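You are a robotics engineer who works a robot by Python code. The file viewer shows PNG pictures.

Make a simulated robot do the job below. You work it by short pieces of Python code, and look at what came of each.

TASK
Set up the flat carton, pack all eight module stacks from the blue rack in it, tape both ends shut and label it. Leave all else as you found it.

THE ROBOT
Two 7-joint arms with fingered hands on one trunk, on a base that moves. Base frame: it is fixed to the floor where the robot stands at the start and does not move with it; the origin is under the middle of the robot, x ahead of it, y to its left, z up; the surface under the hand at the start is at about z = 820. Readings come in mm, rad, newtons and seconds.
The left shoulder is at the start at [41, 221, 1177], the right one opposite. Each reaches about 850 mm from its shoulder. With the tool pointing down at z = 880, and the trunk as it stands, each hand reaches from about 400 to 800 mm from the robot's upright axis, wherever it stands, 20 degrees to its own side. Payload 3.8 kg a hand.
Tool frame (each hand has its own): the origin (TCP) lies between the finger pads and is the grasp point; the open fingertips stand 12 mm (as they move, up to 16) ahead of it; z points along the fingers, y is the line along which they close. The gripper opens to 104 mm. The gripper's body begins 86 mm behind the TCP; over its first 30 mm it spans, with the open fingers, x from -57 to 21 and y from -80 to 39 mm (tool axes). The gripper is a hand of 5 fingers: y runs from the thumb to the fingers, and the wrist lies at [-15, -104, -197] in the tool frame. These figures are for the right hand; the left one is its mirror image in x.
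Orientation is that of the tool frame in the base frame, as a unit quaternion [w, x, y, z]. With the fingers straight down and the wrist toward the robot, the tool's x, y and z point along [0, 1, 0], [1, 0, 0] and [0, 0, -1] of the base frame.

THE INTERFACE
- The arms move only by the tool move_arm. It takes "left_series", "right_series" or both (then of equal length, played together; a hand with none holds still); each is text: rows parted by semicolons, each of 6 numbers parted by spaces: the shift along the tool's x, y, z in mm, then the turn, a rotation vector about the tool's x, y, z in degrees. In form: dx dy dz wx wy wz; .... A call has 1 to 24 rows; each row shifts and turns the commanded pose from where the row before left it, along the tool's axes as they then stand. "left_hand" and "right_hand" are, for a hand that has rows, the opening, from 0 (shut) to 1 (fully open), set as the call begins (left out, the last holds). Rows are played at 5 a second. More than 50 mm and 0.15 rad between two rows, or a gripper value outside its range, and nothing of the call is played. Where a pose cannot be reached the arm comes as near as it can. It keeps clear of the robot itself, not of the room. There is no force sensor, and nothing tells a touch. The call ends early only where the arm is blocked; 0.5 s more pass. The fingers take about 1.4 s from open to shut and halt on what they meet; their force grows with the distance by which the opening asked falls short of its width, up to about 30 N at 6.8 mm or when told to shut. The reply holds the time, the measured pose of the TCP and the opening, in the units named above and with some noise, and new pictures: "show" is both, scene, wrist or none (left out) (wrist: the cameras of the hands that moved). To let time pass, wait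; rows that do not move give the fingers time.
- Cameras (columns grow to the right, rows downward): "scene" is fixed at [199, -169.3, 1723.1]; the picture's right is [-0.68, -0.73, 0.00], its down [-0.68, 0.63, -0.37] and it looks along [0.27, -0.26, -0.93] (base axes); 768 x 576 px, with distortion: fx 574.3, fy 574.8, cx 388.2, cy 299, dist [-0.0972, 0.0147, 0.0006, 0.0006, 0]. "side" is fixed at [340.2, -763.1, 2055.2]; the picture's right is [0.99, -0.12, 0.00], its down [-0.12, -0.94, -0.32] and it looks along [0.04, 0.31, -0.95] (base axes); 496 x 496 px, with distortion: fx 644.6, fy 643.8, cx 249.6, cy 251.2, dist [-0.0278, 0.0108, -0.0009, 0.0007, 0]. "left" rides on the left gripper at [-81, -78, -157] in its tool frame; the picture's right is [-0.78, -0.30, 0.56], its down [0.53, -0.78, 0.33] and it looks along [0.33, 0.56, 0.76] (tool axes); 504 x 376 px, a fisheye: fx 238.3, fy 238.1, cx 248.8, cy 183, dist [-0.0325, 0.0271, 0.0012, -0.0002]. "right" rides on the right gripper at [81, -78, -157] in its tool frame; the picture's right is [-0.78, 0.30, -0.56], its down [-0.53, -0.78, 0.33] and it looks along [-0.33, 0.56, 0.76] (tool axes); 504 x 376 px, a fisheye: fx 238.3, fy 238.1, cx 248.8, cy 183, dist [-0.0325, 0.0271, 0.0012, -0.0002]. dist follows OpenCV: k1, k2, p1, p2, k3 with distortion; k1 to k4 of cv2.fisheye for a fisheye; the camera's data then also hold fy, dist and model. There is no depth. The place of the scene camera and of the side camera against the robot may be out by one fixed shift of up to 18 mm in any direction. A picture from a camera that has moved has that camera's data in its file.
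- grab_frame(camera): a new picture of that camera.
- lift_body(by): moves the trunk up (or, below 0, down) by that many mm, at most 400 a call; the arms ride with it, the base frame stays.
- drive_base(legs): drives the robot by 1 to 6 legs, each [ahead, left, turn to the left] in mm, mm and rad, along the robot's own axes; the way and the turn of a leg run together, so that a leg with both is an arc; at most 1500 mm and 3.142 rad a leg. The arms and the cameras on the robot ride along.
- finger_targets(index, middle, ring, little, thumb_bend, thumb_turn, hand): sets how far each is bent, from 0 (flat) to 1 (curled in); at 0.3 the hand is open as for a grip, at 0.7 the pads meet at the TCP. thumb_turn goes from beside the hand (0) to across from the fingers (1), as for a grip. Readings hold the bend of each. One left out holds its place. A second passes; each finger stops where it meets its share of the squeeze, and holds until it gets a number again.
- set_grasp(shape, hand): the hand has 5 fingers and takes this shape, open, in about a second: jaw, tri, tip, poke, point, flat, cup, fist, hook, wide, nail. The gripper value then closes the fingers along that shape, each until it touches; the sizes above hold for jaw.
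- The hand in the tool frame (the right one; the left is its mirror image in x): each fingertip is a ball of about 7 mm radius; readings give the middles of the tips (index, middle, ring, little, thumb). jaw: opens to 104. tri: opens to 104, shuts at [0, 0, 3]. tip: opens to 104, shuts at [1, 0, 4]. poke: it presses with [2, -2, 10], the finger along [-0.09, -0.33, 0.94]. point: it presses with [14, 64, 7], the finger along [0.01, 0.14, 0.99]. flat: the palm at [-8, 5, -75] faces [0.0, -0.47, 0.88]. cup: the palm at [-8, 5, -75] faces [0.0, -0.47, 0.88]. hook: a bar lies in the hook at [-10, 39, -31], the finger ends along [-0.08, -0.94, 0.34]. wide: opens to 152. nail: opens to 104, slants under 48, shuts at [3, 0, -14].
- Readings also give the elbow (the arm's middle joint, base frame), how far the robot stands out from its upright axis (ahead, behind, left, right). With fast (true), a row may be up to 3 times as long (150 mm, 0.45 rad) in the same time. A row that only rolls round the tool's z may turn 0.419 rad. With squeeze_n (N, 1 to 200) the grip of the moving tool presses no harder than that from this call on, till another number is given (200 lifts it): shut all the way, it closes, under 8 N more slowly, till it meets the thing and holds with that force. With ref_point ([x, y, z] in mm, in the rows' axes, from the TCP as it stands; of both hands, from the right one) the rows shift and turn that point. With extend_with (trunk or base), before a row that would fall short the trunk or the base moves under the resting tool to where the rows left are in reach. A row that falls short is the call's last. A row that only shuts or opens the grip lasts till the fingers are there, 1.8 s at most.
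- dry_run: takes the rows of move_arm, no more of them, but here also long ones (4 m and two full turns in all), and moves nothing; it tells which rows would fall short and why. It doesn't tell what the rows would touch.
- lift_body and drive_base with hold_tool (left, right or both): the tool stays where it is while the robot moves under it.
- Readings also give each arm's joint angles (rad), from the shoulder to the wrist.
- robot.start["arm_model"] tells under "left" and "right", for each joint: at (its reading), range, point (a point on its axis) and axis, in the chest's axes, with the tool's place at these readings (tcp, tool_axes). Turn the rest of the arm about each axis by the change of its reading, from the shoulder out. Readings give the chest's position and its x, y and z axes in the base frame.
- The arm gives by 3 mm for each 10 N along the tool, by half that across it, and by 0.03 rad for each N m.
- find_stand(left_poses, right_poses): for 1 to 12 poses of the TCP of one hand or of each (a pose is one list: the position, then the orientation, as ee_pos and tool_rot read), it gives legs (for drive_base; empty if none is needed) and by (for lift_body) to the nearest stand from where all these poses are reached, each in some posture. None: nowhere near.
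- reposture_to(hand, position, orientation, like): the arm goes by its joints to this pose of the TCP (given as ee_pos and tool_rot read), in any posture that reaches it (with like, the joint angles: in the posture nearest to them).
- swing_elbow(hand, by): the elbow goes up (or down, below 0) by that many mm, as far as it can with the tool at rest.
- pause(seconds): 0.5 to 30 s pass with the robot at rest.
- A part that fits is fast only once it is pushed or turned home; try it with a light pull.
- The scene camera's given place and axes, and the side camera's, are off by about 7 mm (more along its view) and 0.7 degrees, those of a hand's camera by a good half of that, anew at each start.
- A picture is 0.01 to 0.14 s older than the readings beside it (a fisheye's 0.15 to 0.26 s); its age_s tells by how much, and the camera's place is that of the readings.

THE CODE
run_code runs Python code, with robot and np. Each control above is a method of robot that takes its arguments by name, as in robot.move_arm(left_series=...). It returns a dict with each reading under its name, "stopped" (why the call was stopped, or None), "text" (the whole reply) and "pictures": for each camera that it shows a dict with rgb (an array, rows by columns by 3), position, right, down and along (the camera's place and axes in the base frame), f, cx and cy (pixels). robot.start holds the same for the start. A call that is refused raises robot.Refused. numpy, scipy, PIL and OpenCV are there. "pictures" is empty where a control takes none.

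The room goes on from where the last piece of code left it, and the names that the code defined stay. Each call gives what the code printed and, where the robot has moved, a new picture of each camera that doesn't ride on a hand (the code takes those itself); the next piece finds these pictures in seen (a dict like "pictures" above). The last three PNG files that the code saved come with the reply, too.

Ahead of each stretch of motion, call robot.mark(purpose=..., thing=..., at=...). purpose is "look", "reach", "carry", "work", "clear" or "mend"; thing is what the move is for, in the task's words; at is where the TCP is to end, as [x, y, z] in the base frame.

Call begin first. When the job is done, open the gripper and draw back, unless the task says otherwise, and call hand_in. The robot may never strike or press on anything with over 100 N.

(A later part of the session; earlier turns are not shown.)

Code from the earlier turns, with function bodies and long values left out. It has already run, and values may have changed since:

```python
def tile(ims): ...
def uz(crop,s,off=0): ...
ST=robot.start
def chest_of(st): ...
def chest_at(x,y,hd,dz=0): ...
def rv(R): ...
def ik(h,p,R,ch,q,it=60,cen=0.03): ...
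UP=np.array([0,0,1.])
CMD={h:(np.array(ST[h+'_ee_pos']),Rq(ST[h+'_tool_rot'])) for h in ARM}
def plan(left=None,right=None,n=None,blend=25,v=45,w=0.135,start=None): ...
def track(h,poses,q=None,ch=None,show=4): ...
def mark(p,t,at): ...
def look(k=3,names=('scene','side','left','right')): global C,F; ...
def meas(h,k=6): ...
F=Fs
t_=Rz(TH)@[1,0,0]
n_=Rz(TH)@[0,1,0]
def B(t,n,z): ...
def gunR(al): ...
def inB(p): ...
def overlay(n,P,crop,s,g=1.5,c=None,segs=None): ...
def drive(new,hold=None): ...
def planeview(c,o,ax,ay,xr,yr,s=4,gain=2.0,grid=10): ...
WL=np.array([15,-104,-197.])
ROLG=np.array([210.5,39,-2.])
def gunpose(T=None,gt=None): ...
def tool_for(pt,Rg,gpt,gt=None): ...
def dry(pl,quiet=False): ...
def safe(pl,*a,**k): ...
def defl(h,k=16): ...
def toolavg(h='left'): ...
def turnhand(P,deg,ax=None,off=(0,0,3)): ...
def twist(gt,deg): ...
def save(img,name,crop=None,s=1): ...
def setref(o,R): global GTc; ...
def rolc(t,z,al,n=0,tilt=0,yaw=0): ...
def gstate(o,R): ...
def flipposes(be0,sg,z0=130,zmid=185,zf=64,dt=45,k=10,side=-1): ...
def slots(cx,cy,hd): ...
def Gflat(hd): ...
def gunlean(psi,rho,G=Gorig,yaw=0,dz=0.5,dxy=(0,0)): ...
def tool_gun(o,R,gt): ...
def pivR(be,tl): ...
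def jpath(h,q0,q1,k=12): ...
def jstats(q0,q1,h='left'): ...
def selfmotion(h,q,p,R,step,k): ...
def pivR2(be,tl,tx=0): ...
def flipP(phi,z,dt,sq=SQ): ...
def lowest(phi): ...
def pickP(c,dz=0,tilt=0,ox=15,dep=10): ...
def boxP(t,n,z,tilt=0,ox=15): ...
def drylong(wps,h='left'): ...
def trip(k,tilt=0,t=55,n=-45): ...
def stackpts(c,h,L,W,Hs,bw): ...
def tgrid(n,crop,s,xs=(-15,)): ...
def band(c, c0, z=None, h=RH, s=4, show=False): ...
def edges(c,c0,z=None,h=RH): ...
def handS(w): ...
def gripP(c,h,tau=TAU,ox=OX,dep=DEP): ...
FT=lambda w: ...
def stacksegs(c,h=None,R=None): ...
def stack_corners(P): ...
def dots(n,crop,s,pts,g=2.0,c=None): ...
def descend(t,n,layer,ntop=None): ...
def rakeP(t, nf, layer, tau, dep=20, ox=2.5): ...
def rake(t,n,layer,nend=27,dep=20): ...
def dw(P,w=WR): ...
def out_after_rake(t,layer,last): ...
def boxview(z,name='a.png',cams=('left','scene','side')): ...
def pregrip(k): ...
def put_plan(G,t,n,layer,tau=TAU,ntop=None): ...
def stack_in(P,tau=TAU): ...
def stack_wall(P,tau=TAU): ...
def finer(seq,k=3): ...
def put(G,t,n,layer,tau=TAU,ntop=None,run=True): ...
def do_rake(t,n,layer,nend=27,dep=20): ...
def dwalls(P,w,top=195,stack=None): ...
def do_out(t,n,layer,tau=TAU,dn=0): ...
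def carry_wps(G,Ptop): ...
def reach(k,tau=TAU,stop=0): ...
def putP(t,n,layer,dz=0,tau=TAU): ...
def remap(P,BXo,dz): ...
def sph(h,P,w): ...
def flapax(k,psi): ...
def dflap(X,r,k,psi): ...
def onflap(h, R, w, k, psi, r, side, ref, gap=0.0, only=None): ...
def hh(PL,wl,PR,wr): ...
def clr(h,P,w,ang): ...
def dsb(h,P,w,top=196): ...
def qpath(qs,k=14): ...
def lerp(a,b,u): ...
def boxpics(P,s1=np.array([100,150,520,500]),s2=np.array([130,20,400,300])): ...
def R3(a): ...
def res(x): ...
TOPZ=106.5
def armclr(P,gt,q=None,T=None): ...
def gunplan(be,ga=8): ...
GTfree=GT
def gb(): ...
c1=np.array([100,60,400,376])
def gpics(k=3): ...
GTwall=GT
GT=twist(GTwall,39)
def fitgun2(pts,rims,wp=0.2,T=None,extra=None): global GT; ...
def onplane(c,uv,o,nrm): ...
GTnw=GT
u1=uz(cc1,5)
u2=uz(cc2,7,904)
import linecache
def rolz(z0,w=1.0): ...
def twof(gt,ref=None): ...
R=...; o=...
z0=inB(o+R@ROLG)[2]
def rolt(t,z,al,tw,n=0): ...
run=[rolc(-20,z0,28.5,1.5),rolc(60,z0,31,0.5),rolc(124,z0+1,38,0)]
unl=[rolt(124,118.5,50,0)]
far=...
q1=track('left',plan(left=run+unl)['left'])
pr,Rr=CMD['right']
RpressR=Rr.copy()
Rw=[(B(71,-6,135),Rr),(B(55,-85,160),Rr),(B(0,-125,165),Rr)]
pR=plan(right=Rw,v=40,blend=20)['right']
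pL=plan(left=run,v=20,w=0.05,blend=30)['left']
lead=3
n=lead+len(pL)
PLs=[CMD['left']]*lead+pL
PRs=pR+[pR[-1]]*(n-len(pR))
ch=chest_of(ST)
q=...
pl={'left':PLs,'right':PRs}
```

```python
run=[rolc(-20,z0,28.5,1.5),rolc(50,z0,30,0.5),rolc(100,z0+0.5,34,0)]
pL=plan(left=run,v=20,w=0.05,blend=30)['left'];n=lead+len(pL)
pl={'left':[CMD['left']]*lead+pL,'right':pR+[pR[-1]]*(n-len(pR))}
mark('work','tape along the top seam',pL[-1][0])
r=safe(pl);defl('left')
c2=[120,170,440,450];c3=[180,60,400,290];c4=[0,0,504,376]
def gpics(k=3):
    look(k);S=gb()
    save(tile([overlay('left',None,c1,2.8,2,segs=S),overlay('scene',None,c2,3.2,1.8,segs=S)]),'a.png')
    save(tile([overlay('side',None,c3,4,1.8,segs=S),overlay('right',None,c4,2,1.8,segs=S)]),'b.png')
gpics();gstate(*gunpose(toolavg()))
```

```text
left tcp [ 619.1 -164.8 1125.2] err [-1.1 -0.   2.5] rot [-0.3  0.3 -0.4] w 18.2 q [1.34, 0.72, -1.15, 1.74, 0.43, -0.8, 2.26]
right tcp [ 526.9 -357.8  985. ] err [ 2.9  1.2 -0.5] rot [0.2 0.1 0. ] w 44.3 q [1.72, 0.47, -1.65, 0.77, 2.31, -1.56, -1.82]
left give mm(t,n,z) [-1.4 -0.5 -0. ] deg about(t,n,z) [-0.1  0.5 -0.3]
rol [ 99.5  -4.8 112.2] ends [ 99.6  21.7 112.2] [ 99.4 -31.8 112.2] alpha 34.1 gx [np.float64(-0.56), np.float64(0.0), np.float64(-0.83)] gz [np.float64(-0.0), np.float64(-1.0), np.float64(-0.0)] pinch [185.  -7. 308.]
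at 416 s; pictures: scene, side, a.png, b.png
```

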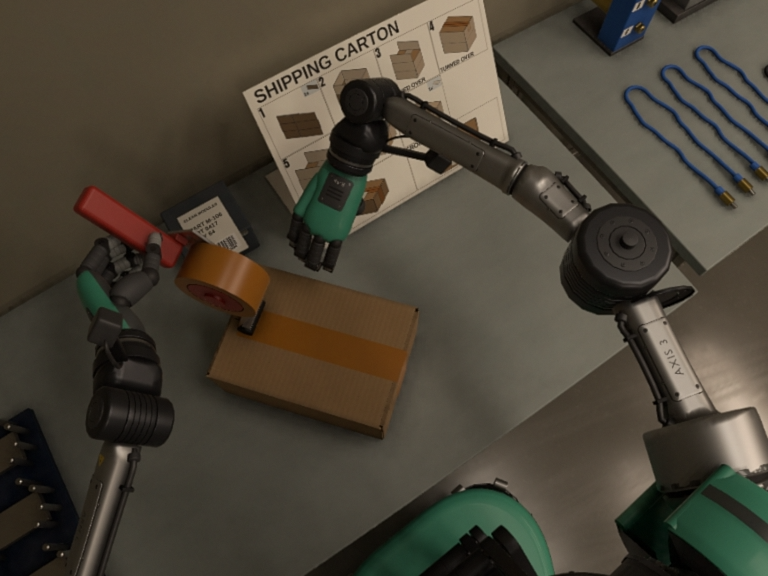

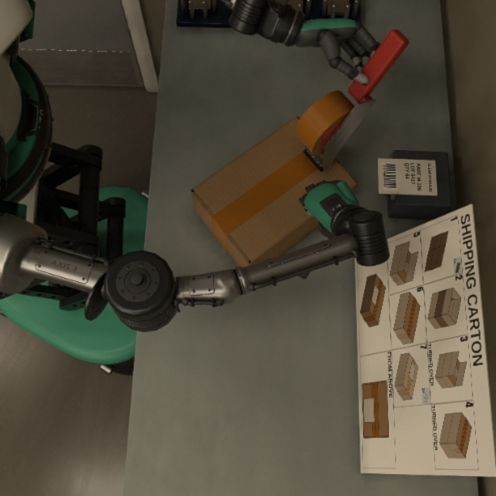

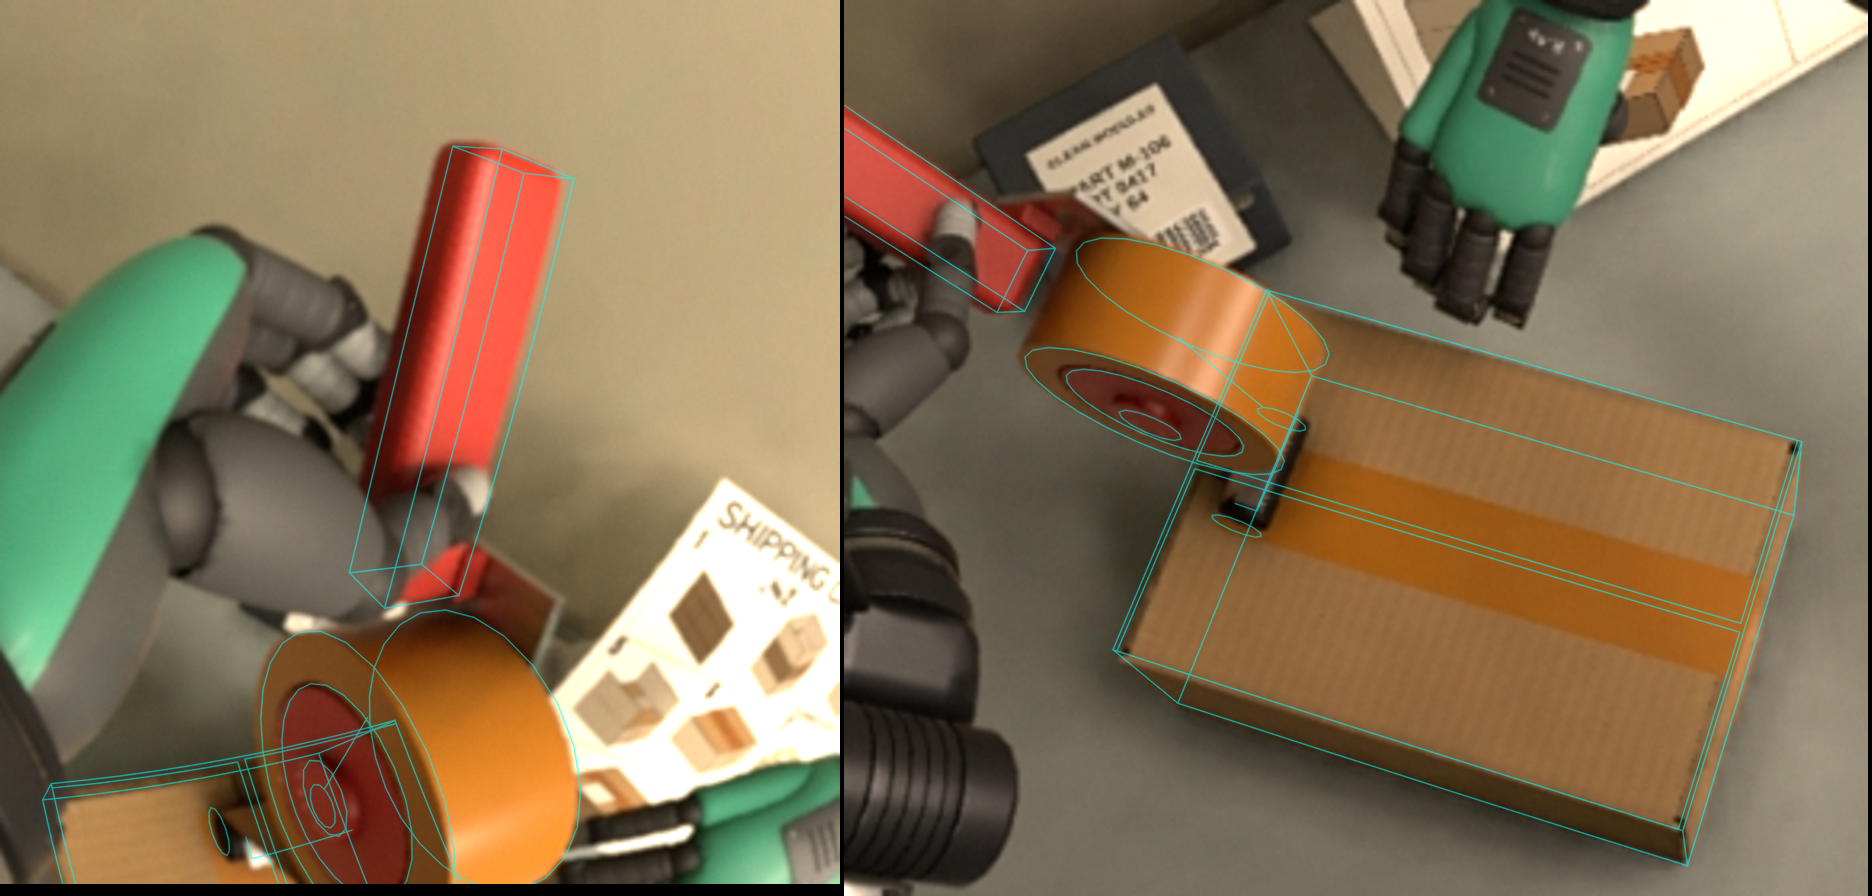

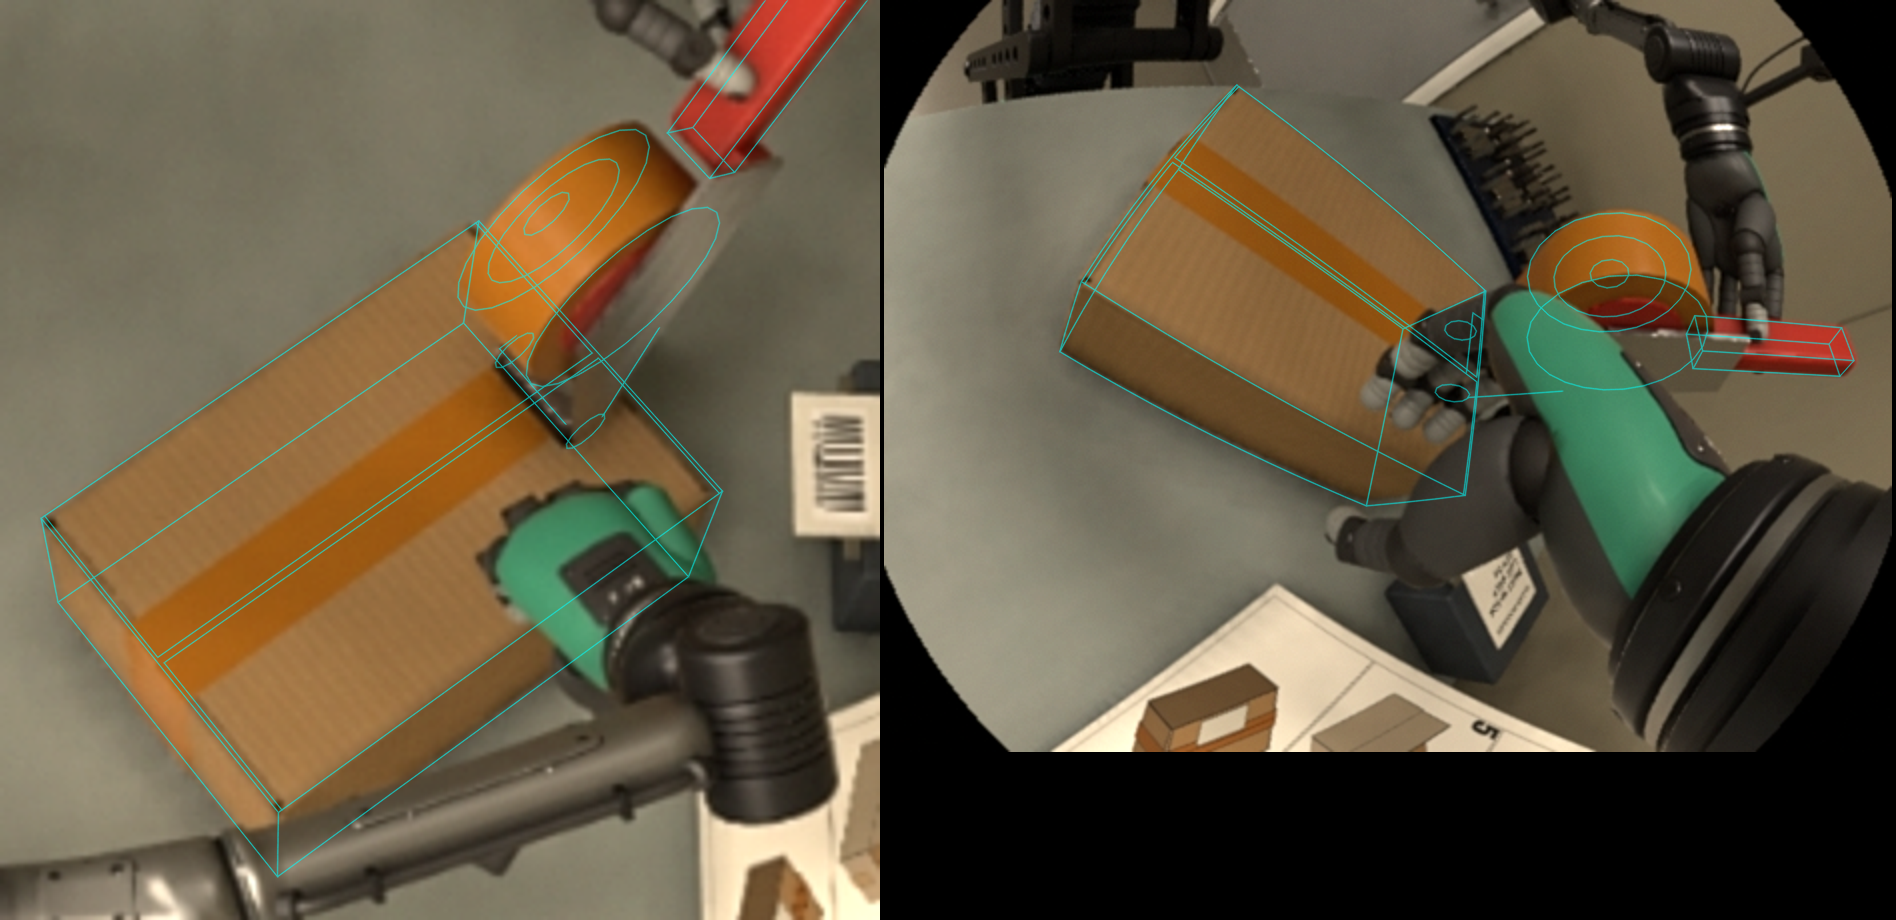

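```python
look(6)
save(tile([planeview(F['side'],B(-134,0,TOPZ),-n_,-UP,(-70,70),(-10,110),4,2.5),planeview(F['scene'],B(0,0,118),t_,-n_,(50,170),(-60,60),5,2.5),planeview(F['side'],B(0,0,118),t_,-n_,(50,170),(-60,60),5,2.5)]),'a.png')
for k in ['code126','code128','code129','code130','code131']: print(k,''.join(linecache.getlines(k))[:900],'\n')
```

```text
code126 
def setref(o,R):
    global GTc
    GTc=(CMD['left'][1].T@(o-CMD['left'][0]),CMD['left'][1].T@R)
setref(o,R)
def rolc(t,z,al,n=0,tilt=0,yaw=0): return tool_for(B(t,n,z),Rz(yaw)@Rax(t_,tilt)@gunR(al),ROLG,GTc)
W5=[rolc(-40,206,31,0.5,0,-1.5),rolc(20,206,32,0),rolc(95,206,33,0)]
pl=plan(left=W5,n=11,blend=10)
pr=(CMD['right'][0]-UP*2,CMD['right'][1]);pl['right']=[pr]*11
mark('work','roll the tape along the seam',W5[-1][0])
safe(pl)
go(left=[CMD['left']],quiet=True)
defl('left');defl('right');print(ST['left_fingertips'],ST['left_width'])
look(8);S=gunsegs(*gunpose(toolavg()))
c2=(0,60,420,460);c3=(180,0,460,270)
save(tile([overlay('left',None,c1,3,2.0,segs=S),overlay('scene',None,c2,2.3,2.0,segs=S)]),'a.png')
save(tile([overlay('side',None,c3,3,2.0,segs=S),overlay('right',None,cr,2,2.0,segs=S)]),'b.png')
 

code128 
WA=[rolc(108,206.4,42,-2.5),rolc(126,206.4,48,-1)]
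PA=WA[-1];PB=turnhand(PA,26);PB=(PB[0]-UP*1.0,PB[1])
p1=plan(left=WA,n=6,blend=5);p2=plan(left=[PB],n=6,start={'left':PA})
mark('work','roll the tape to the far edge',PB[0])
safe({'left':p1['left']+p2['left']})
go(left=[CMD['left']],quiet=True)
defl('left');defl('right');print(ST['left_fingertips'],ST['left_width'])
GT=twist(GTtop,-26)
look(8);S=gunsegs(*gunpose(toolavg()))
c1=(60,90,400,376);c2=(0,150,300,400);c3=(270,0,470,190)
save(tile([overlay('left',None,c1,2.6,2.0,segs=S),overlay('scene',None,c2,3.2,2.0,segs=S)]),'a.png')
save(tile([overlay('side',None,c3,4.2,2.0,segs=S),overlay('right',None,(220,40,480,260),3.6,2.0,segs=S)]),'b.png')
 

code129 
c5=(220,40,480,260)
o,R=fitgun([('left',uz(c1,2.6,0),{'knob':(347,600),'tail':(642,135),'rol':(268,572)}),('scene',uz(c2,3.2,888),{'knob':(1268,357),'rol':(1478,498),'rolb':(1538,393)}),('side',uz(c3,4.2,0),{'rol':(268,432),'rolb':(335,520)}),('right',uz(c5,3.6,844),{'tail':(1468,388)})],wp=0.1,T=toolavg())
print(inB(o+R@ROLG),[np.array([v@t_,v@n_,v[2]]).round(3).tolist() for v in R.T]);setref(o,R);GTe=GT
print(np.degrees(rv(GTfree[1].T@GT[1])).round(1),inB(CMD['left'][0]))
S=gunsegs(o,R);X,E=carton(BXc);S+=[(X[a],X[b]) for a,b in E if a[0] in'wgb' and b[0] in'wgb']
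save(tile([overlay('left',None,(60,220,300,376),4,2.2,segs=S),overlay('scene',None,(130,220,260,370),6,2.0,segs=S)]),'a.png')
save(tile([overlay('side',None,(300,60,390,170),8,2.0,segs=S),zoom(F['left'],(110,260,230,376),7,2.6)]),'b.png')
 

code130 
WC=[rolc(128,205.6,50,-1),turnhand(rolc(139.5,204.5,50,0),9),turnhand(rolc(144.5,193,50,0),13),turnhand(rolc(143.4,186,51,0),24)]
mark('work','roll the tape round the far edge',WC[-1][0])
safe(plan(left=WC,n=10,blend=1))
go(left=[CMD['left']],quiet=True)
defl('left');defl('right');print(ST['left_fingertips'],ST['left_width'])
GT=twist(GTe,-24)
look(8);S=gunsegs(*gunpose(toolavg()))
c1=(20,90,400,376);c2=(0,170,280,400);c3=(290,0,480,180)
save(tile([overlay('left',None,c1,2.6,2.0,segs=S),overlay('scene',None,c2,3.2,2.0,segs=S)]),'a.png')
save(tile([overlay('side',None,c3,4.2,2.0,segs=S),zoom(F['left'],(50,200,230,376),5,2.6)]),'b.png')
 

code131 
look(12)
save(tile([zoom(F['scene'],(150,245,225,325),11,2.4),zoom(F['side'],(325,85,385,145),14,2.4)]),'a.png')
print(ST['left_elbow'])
at 416 s; pictures: a.png
```

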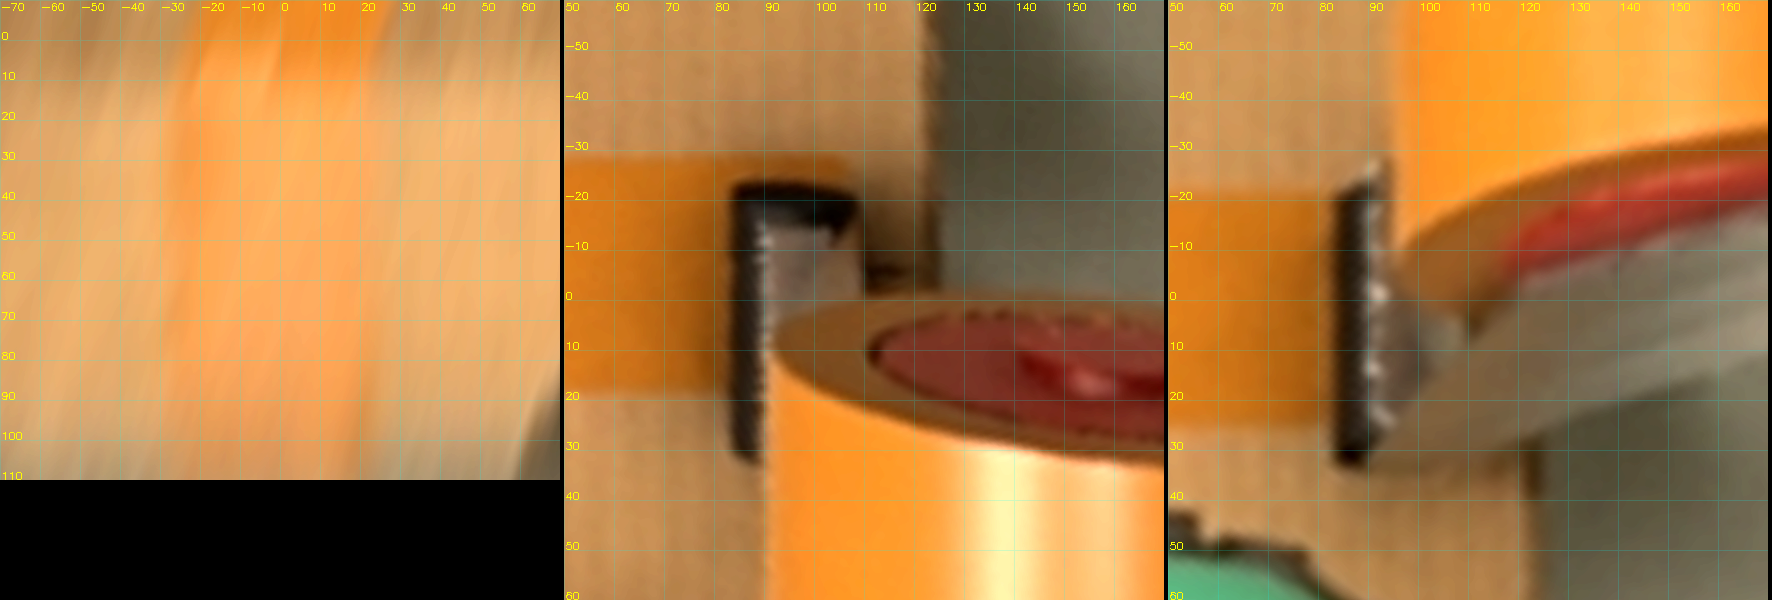

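```python
save(tile([planeview(F['scene'],B(0,0,TOPZ),t_,-n_,(-150,150),(-110,110),3.1,2.3),planeview(F['side'],B(0,0,TOPZ),t_,-n_,(-150,150),(-110,110),3.1,2.3)]),'a.png')
save(tile([planeview(F['left'],B(0,0,TOPZ),t_,-n_,(70,160),(-110,30),6,2.6),planeview(F['right'],B(0,0,TOPZ),t_,-n_,(-150,150),(-110,110),3.6,2.6)]),'b.png')
```

```text
at 416 s; pictures: a.png, b.png
```

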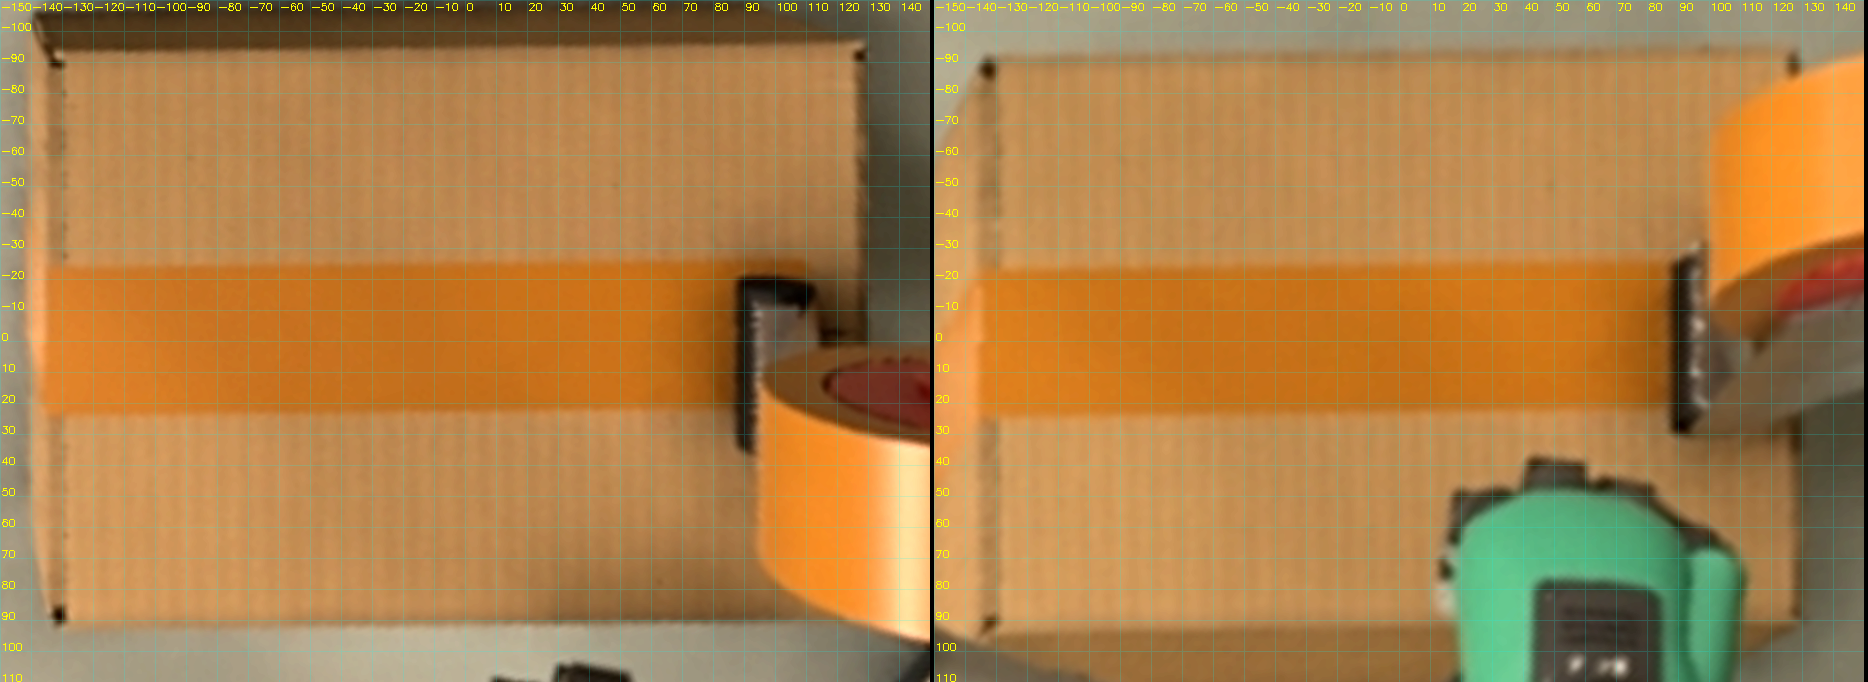

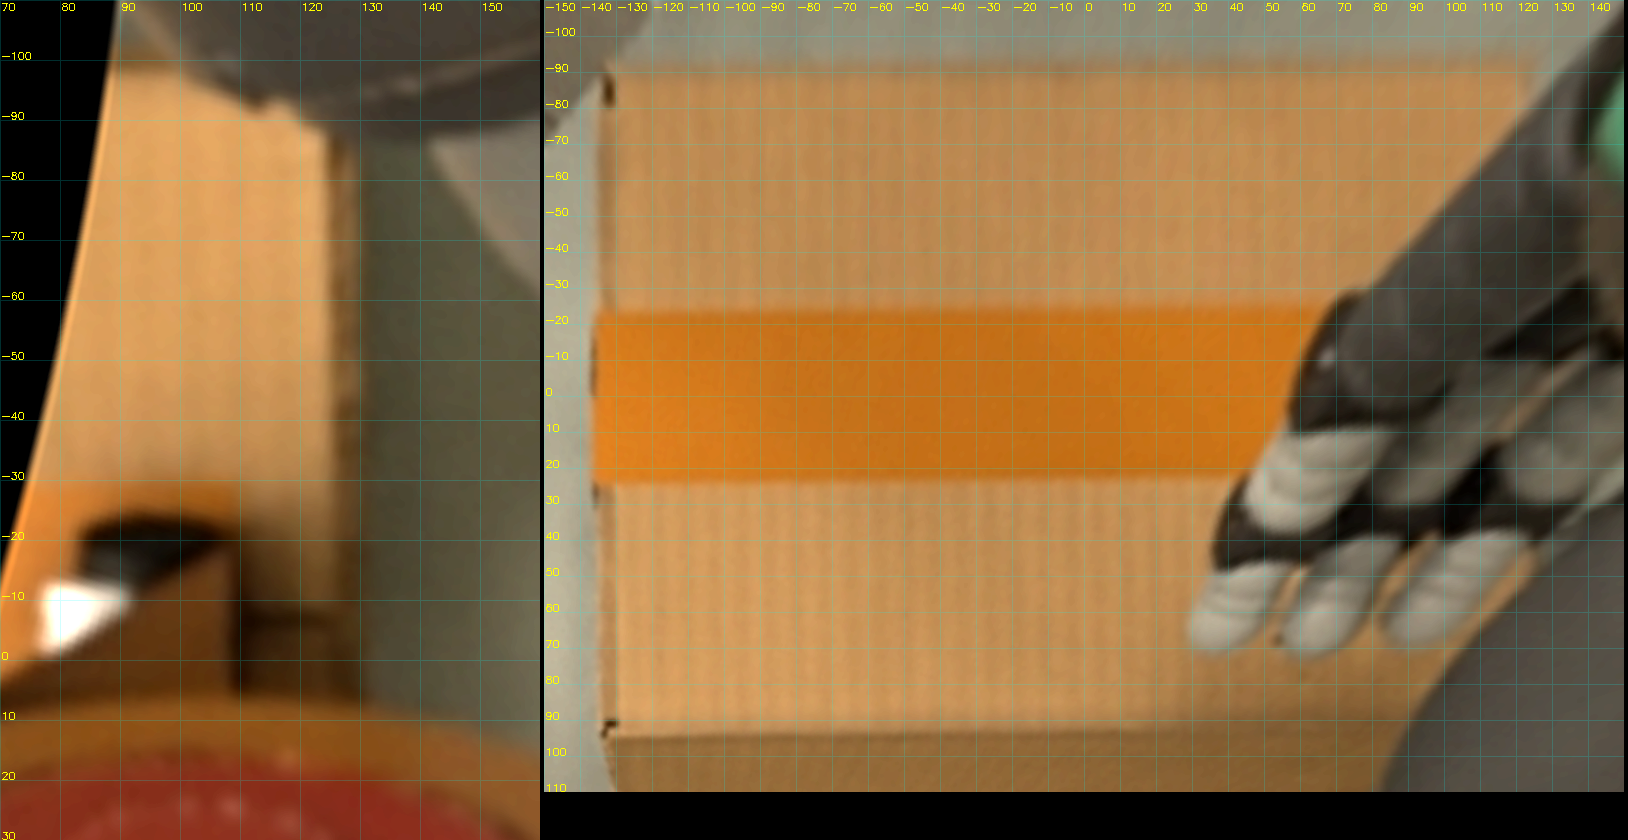

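```python
pL0,RL0,_=meas('left',16);cmd0=CMD['left']
mark('work','tape on the far end wall',pL0)
drive((-20,-110,-20),hold='left')
p,Rm,_=meas('left',16);print('left moved',(p-pL0).round(1),np.degrees(rv(Rm@RL0.T)).round(2))
pr,Rr,_=meas('right',12);print('right',inB(pr).round(),(pr-CMD['right'][0]).round(1))
```

```text
base [-22.6, -111.2, -0.349] [-20.4, -112.2, 1181.6]
left tcp [ 619.1 -163.4 1125.1] err [-1.1  1.4  2.4] rot [-0.3  0.2 -0.3] w 18.3 q [1.24, 1.06, -1.07, 2.07, 0.33, -0.99, 2.46]
right tcp [ 487.  -462.1  984.8] err [ 6.4  0.5 -0.7] rot [ 0.2 -0.  -0. ] w 44.3 q [1.71, 0.47, -1.65, 0.77, 2.31, -1.56, -1.82]
left moved [0.2 0.  2. ] [ 0.1 -0.1  0. ]
right [ -85. -196.  166.] [ 4.8 -0.   0.6]
at 419 s; pictures: scene, side
```

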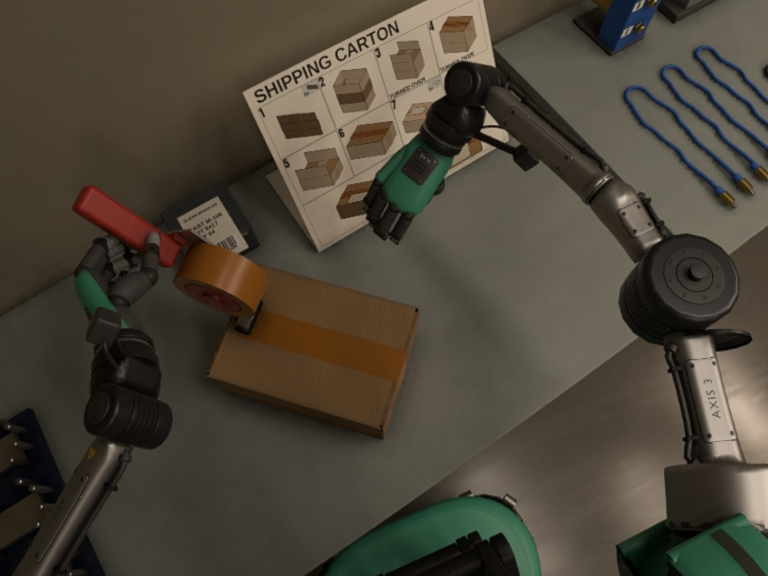

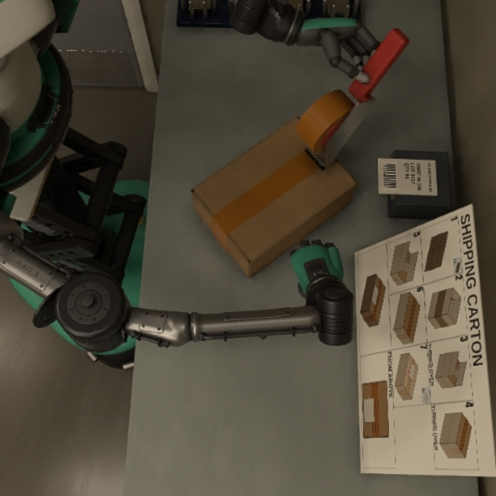

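```python
for h in ('left','right'):
    p,Rm,_=meas(h,16);CMD[h]=(p,Rm)
look(6)
cc1=[160,250,340,376];cc2=[150,220,290,350];cc3=[285,75,385,185]
save(tile([overlay('left',None,cc1,5,2.5,segs=gb()),overlay('scene',None,cc2,6,2.4,segs=gb())]),'a.png')
save(tile([planeview(F['scene'],B(0,0,118),t_,-n_,(50,170),(-60,60),5,2.5),planeview(F['side'],B(0,0,118),t_,-n_,(50,170),(-60,60),5,2.5),overlay('side',None,[320,10,430,130],5,2,segs=gb())]),'b.png')
gstate(*gunpose(toolavg()))
```

```text
rol [100.2  -4.8 114. ] ends [100.3  21.7 114.1] [100.2 -31.8 114. ] alpha 34.0 gx [np.float64(-0.56), np.float64(0.0), np.float64(-0.83)] gz [np.float64(-0.0), np.float64(-1.0), np.float64(-0.0)] pinch [185.  -7. 310.]
at 419 s; pictures: a.png, b.png
```

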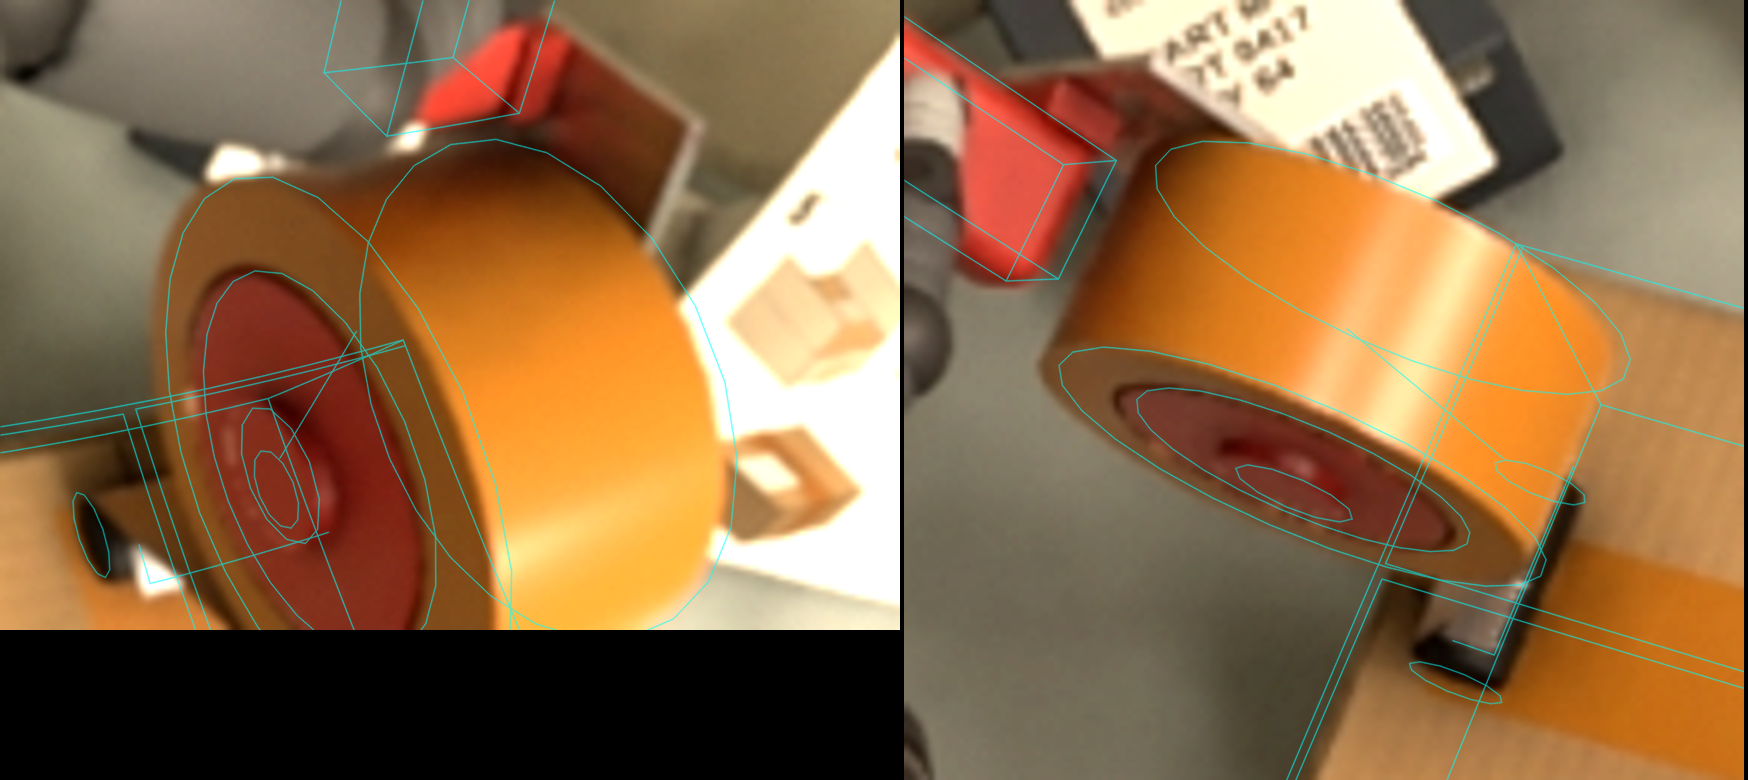

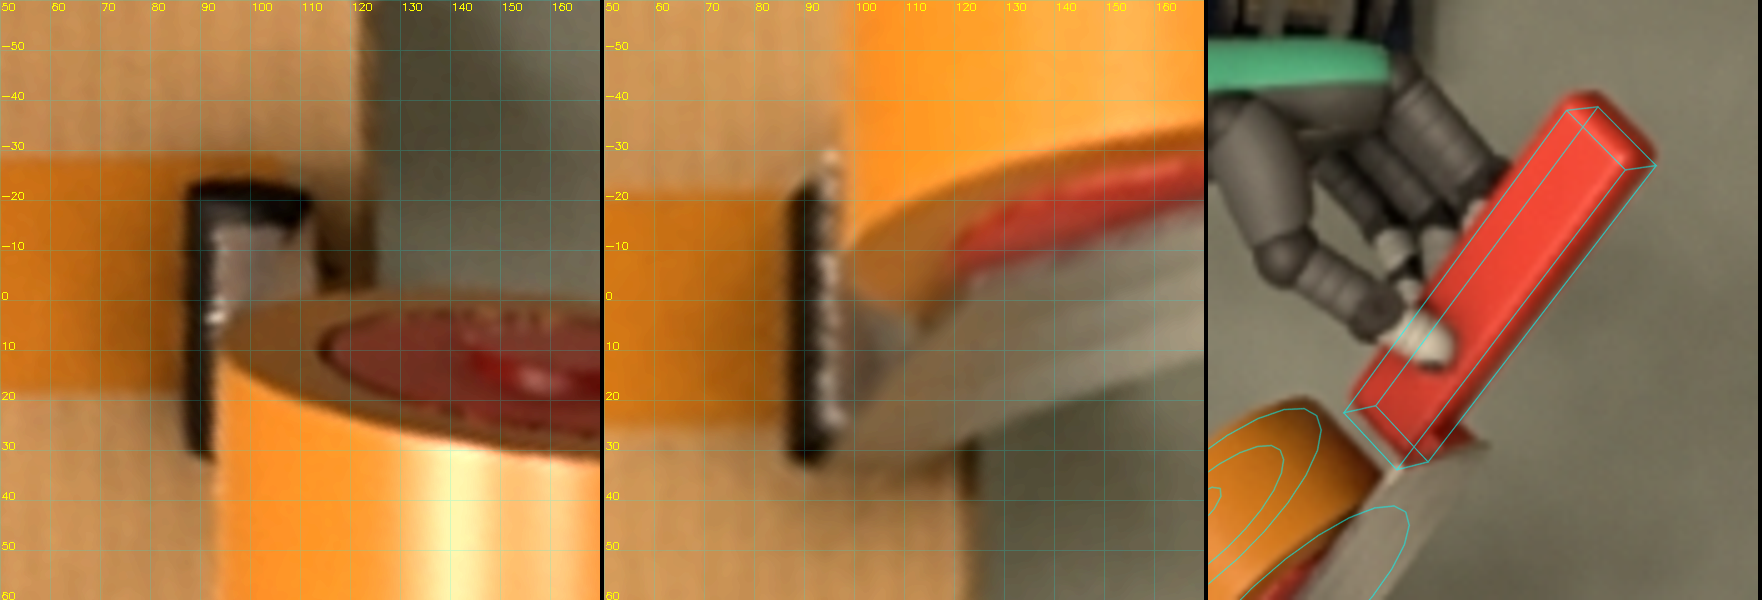

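```python
o,R=gunpose(toolavg());o=o+UP*4-t_*0.7;T=toolavg();GT=(T[1].T@(o-T[0]),T[1].T@R);setref(o,R);GTtop2=GT
gstate(o,R);print(twof(GT))
Rw=[(B(-95,-45,150),RpressR),(B(-95,0,128),RpressR),(B(-95,1,108.5),RpressR)]
pR=plan(right=Rw,v=36,blend=12)['right']
PA=rolc(120,118,40,-2);p1=plan(left=[PA],n=4)['left']
PB=turnhand(rolc(120,118.3,52,0),25);p2=plan(left=[PB],start={'left':PA},w=0.09)['left']
print(len(pR),len(p1),len(p2))
k=len(pR)-1
pl={'left':[CMD['left']]*k+p1+p2};pl['right']=pR+[pR[-1]]*(len(pl['left'])-len(pR))
q=track('right',pR,show=2);track('left',p1+p2)
print([armclr(P,GT,q,pR[-1]) for P in p1+p2])
dry(pl)
```

```text
rol [ 99.5  -4.8 118. ] ends [ 99.6  21.7 118.1] [ 99.5 -31.8 118. ] alpha 34.0 gx [np.float64(-0.56), np.float64(0.0), np.float64(-0.83)] gz [np.float64(-0.0), np.float64(-1.0), np.float64(-0.0)] pinch [185.  -7. 314.]
[  1.1  -3.1 -28.7]
8 4 9
   1 [1.57, 0.57, -1.37, 1.07, 2.1, -1.57, -1.67] e 0 m 0.43 [ 141. -547. 1155.]
   3 [1.48, 0.61, -1.28, 1.33, 2.03, -1.56, -1.58] e 0 m 0.45 [ 129. -555. 1135.]
   5 [1.41, 0.62, -1.26, 1.53, 1.99, -1.5, -1.49] e 0 m 0.51 [ 123. -556. 1119.]
   7 [1.33, 0.62, -1.26, 1.6, 1.92, -1.44, -1.45] e 0 m 0.57 [ 119. -554. 1099.]
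right worst margin 0.43 err 0 step 0.18
   3 [0.91, 0.93, -0.65, 1.95, 0.45, -0.98, 2.18] e 0 m 0.56 [ 312.  239. 1063.]
   7 [0.81, 0.75, -0.38, 1.84, 0.67, -1.12, 2.02] e 0 m 0.68 [ 312.  205. 1026.]
   11 [0.84, 0.64, -0.26, 1.67, 0.87, -1.26, 1.99] e 0 m 0.75 [ 320.  179. 1020.]
   12 [0.85, 0.63, -0.25, 1.65, 0.89, -1.27, 1.99] e 0 m 0.74 [ 321.  176. 1020.]
left worst margin 0.46 err 0 step 0.12
[(110, 214), (121, 225), (132, 235), (137, 240), (138, 245), (140, 252), (141, 259), (135, 267), (126, 274), (119, 281), (113, 286), (109, 287), (107, 287)]
dry n=20: every row is in reach
at 419 s; pictures: scene, side
```

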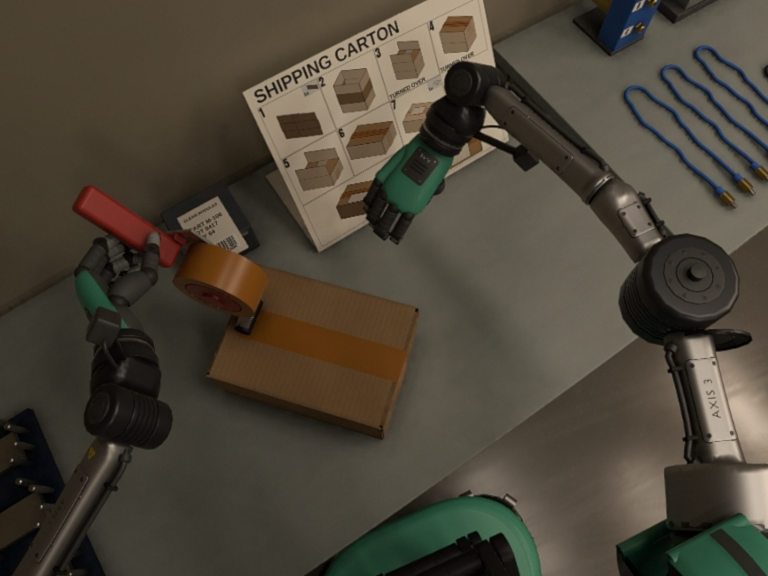

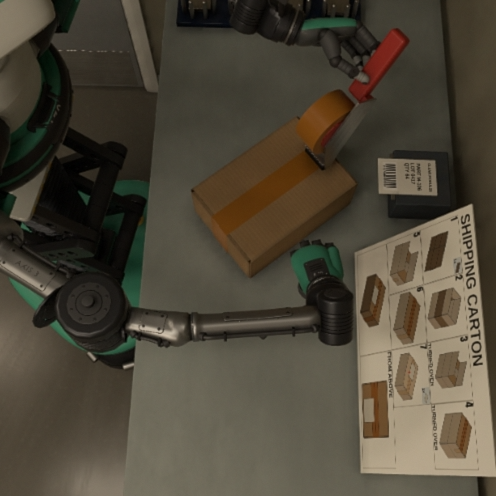

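```python
mark('work','hold the carton and tape to the far edge',PB[0])
r=safe(pl);defl('left');defl('right')
GT=twist(GTtop2,-25)
c1=[60,90,400,376];c2=[0,160,300,400];c3=[270,0,490,200]
gpics();gstate(*gunpose(toolavg()))
```

```text
left tcp [ 682.  -123.4 1092.9] err [0.3 0.9 1.9] rot [-0.1  0.3 -0.1] w 19.1 q [1.27, 1.04, -0.98, 1.64, 1.26, -0.88, 2.22]
right tcp [ 381.  -297.2  936.6] err [ 2.  -0.4  7.6] rot [-0.3 -0.2 -0.1] w 42.3 q [1.67, 0.64, -1.68, 1.59, 2.21, -1.24, -1.56]
left give mm(t,n,z) [-0.4  3.  -0.4] deg about(t,n,z) [ 0.1  0.2 -0.1]
right give mm(t,n,z) [ 2.  -2.2  8.7] deg about(t,n,z) [-0.4 -0.  -0. ]
rol [119.    3.7 118.4] ends [119.1  30.2 118.4] [118.9 -23.3 118.3] alpha 52.2 gx [np.float64(-0.79), np.float64(0.0), np.float64(-0.61)] gz [np.float64(-0.0), np.float64(-1.0), np.float64(-0.0)] pinch [261.   1. 278.]
at 424 s; pictures: scene, side, a.png, b.png
```

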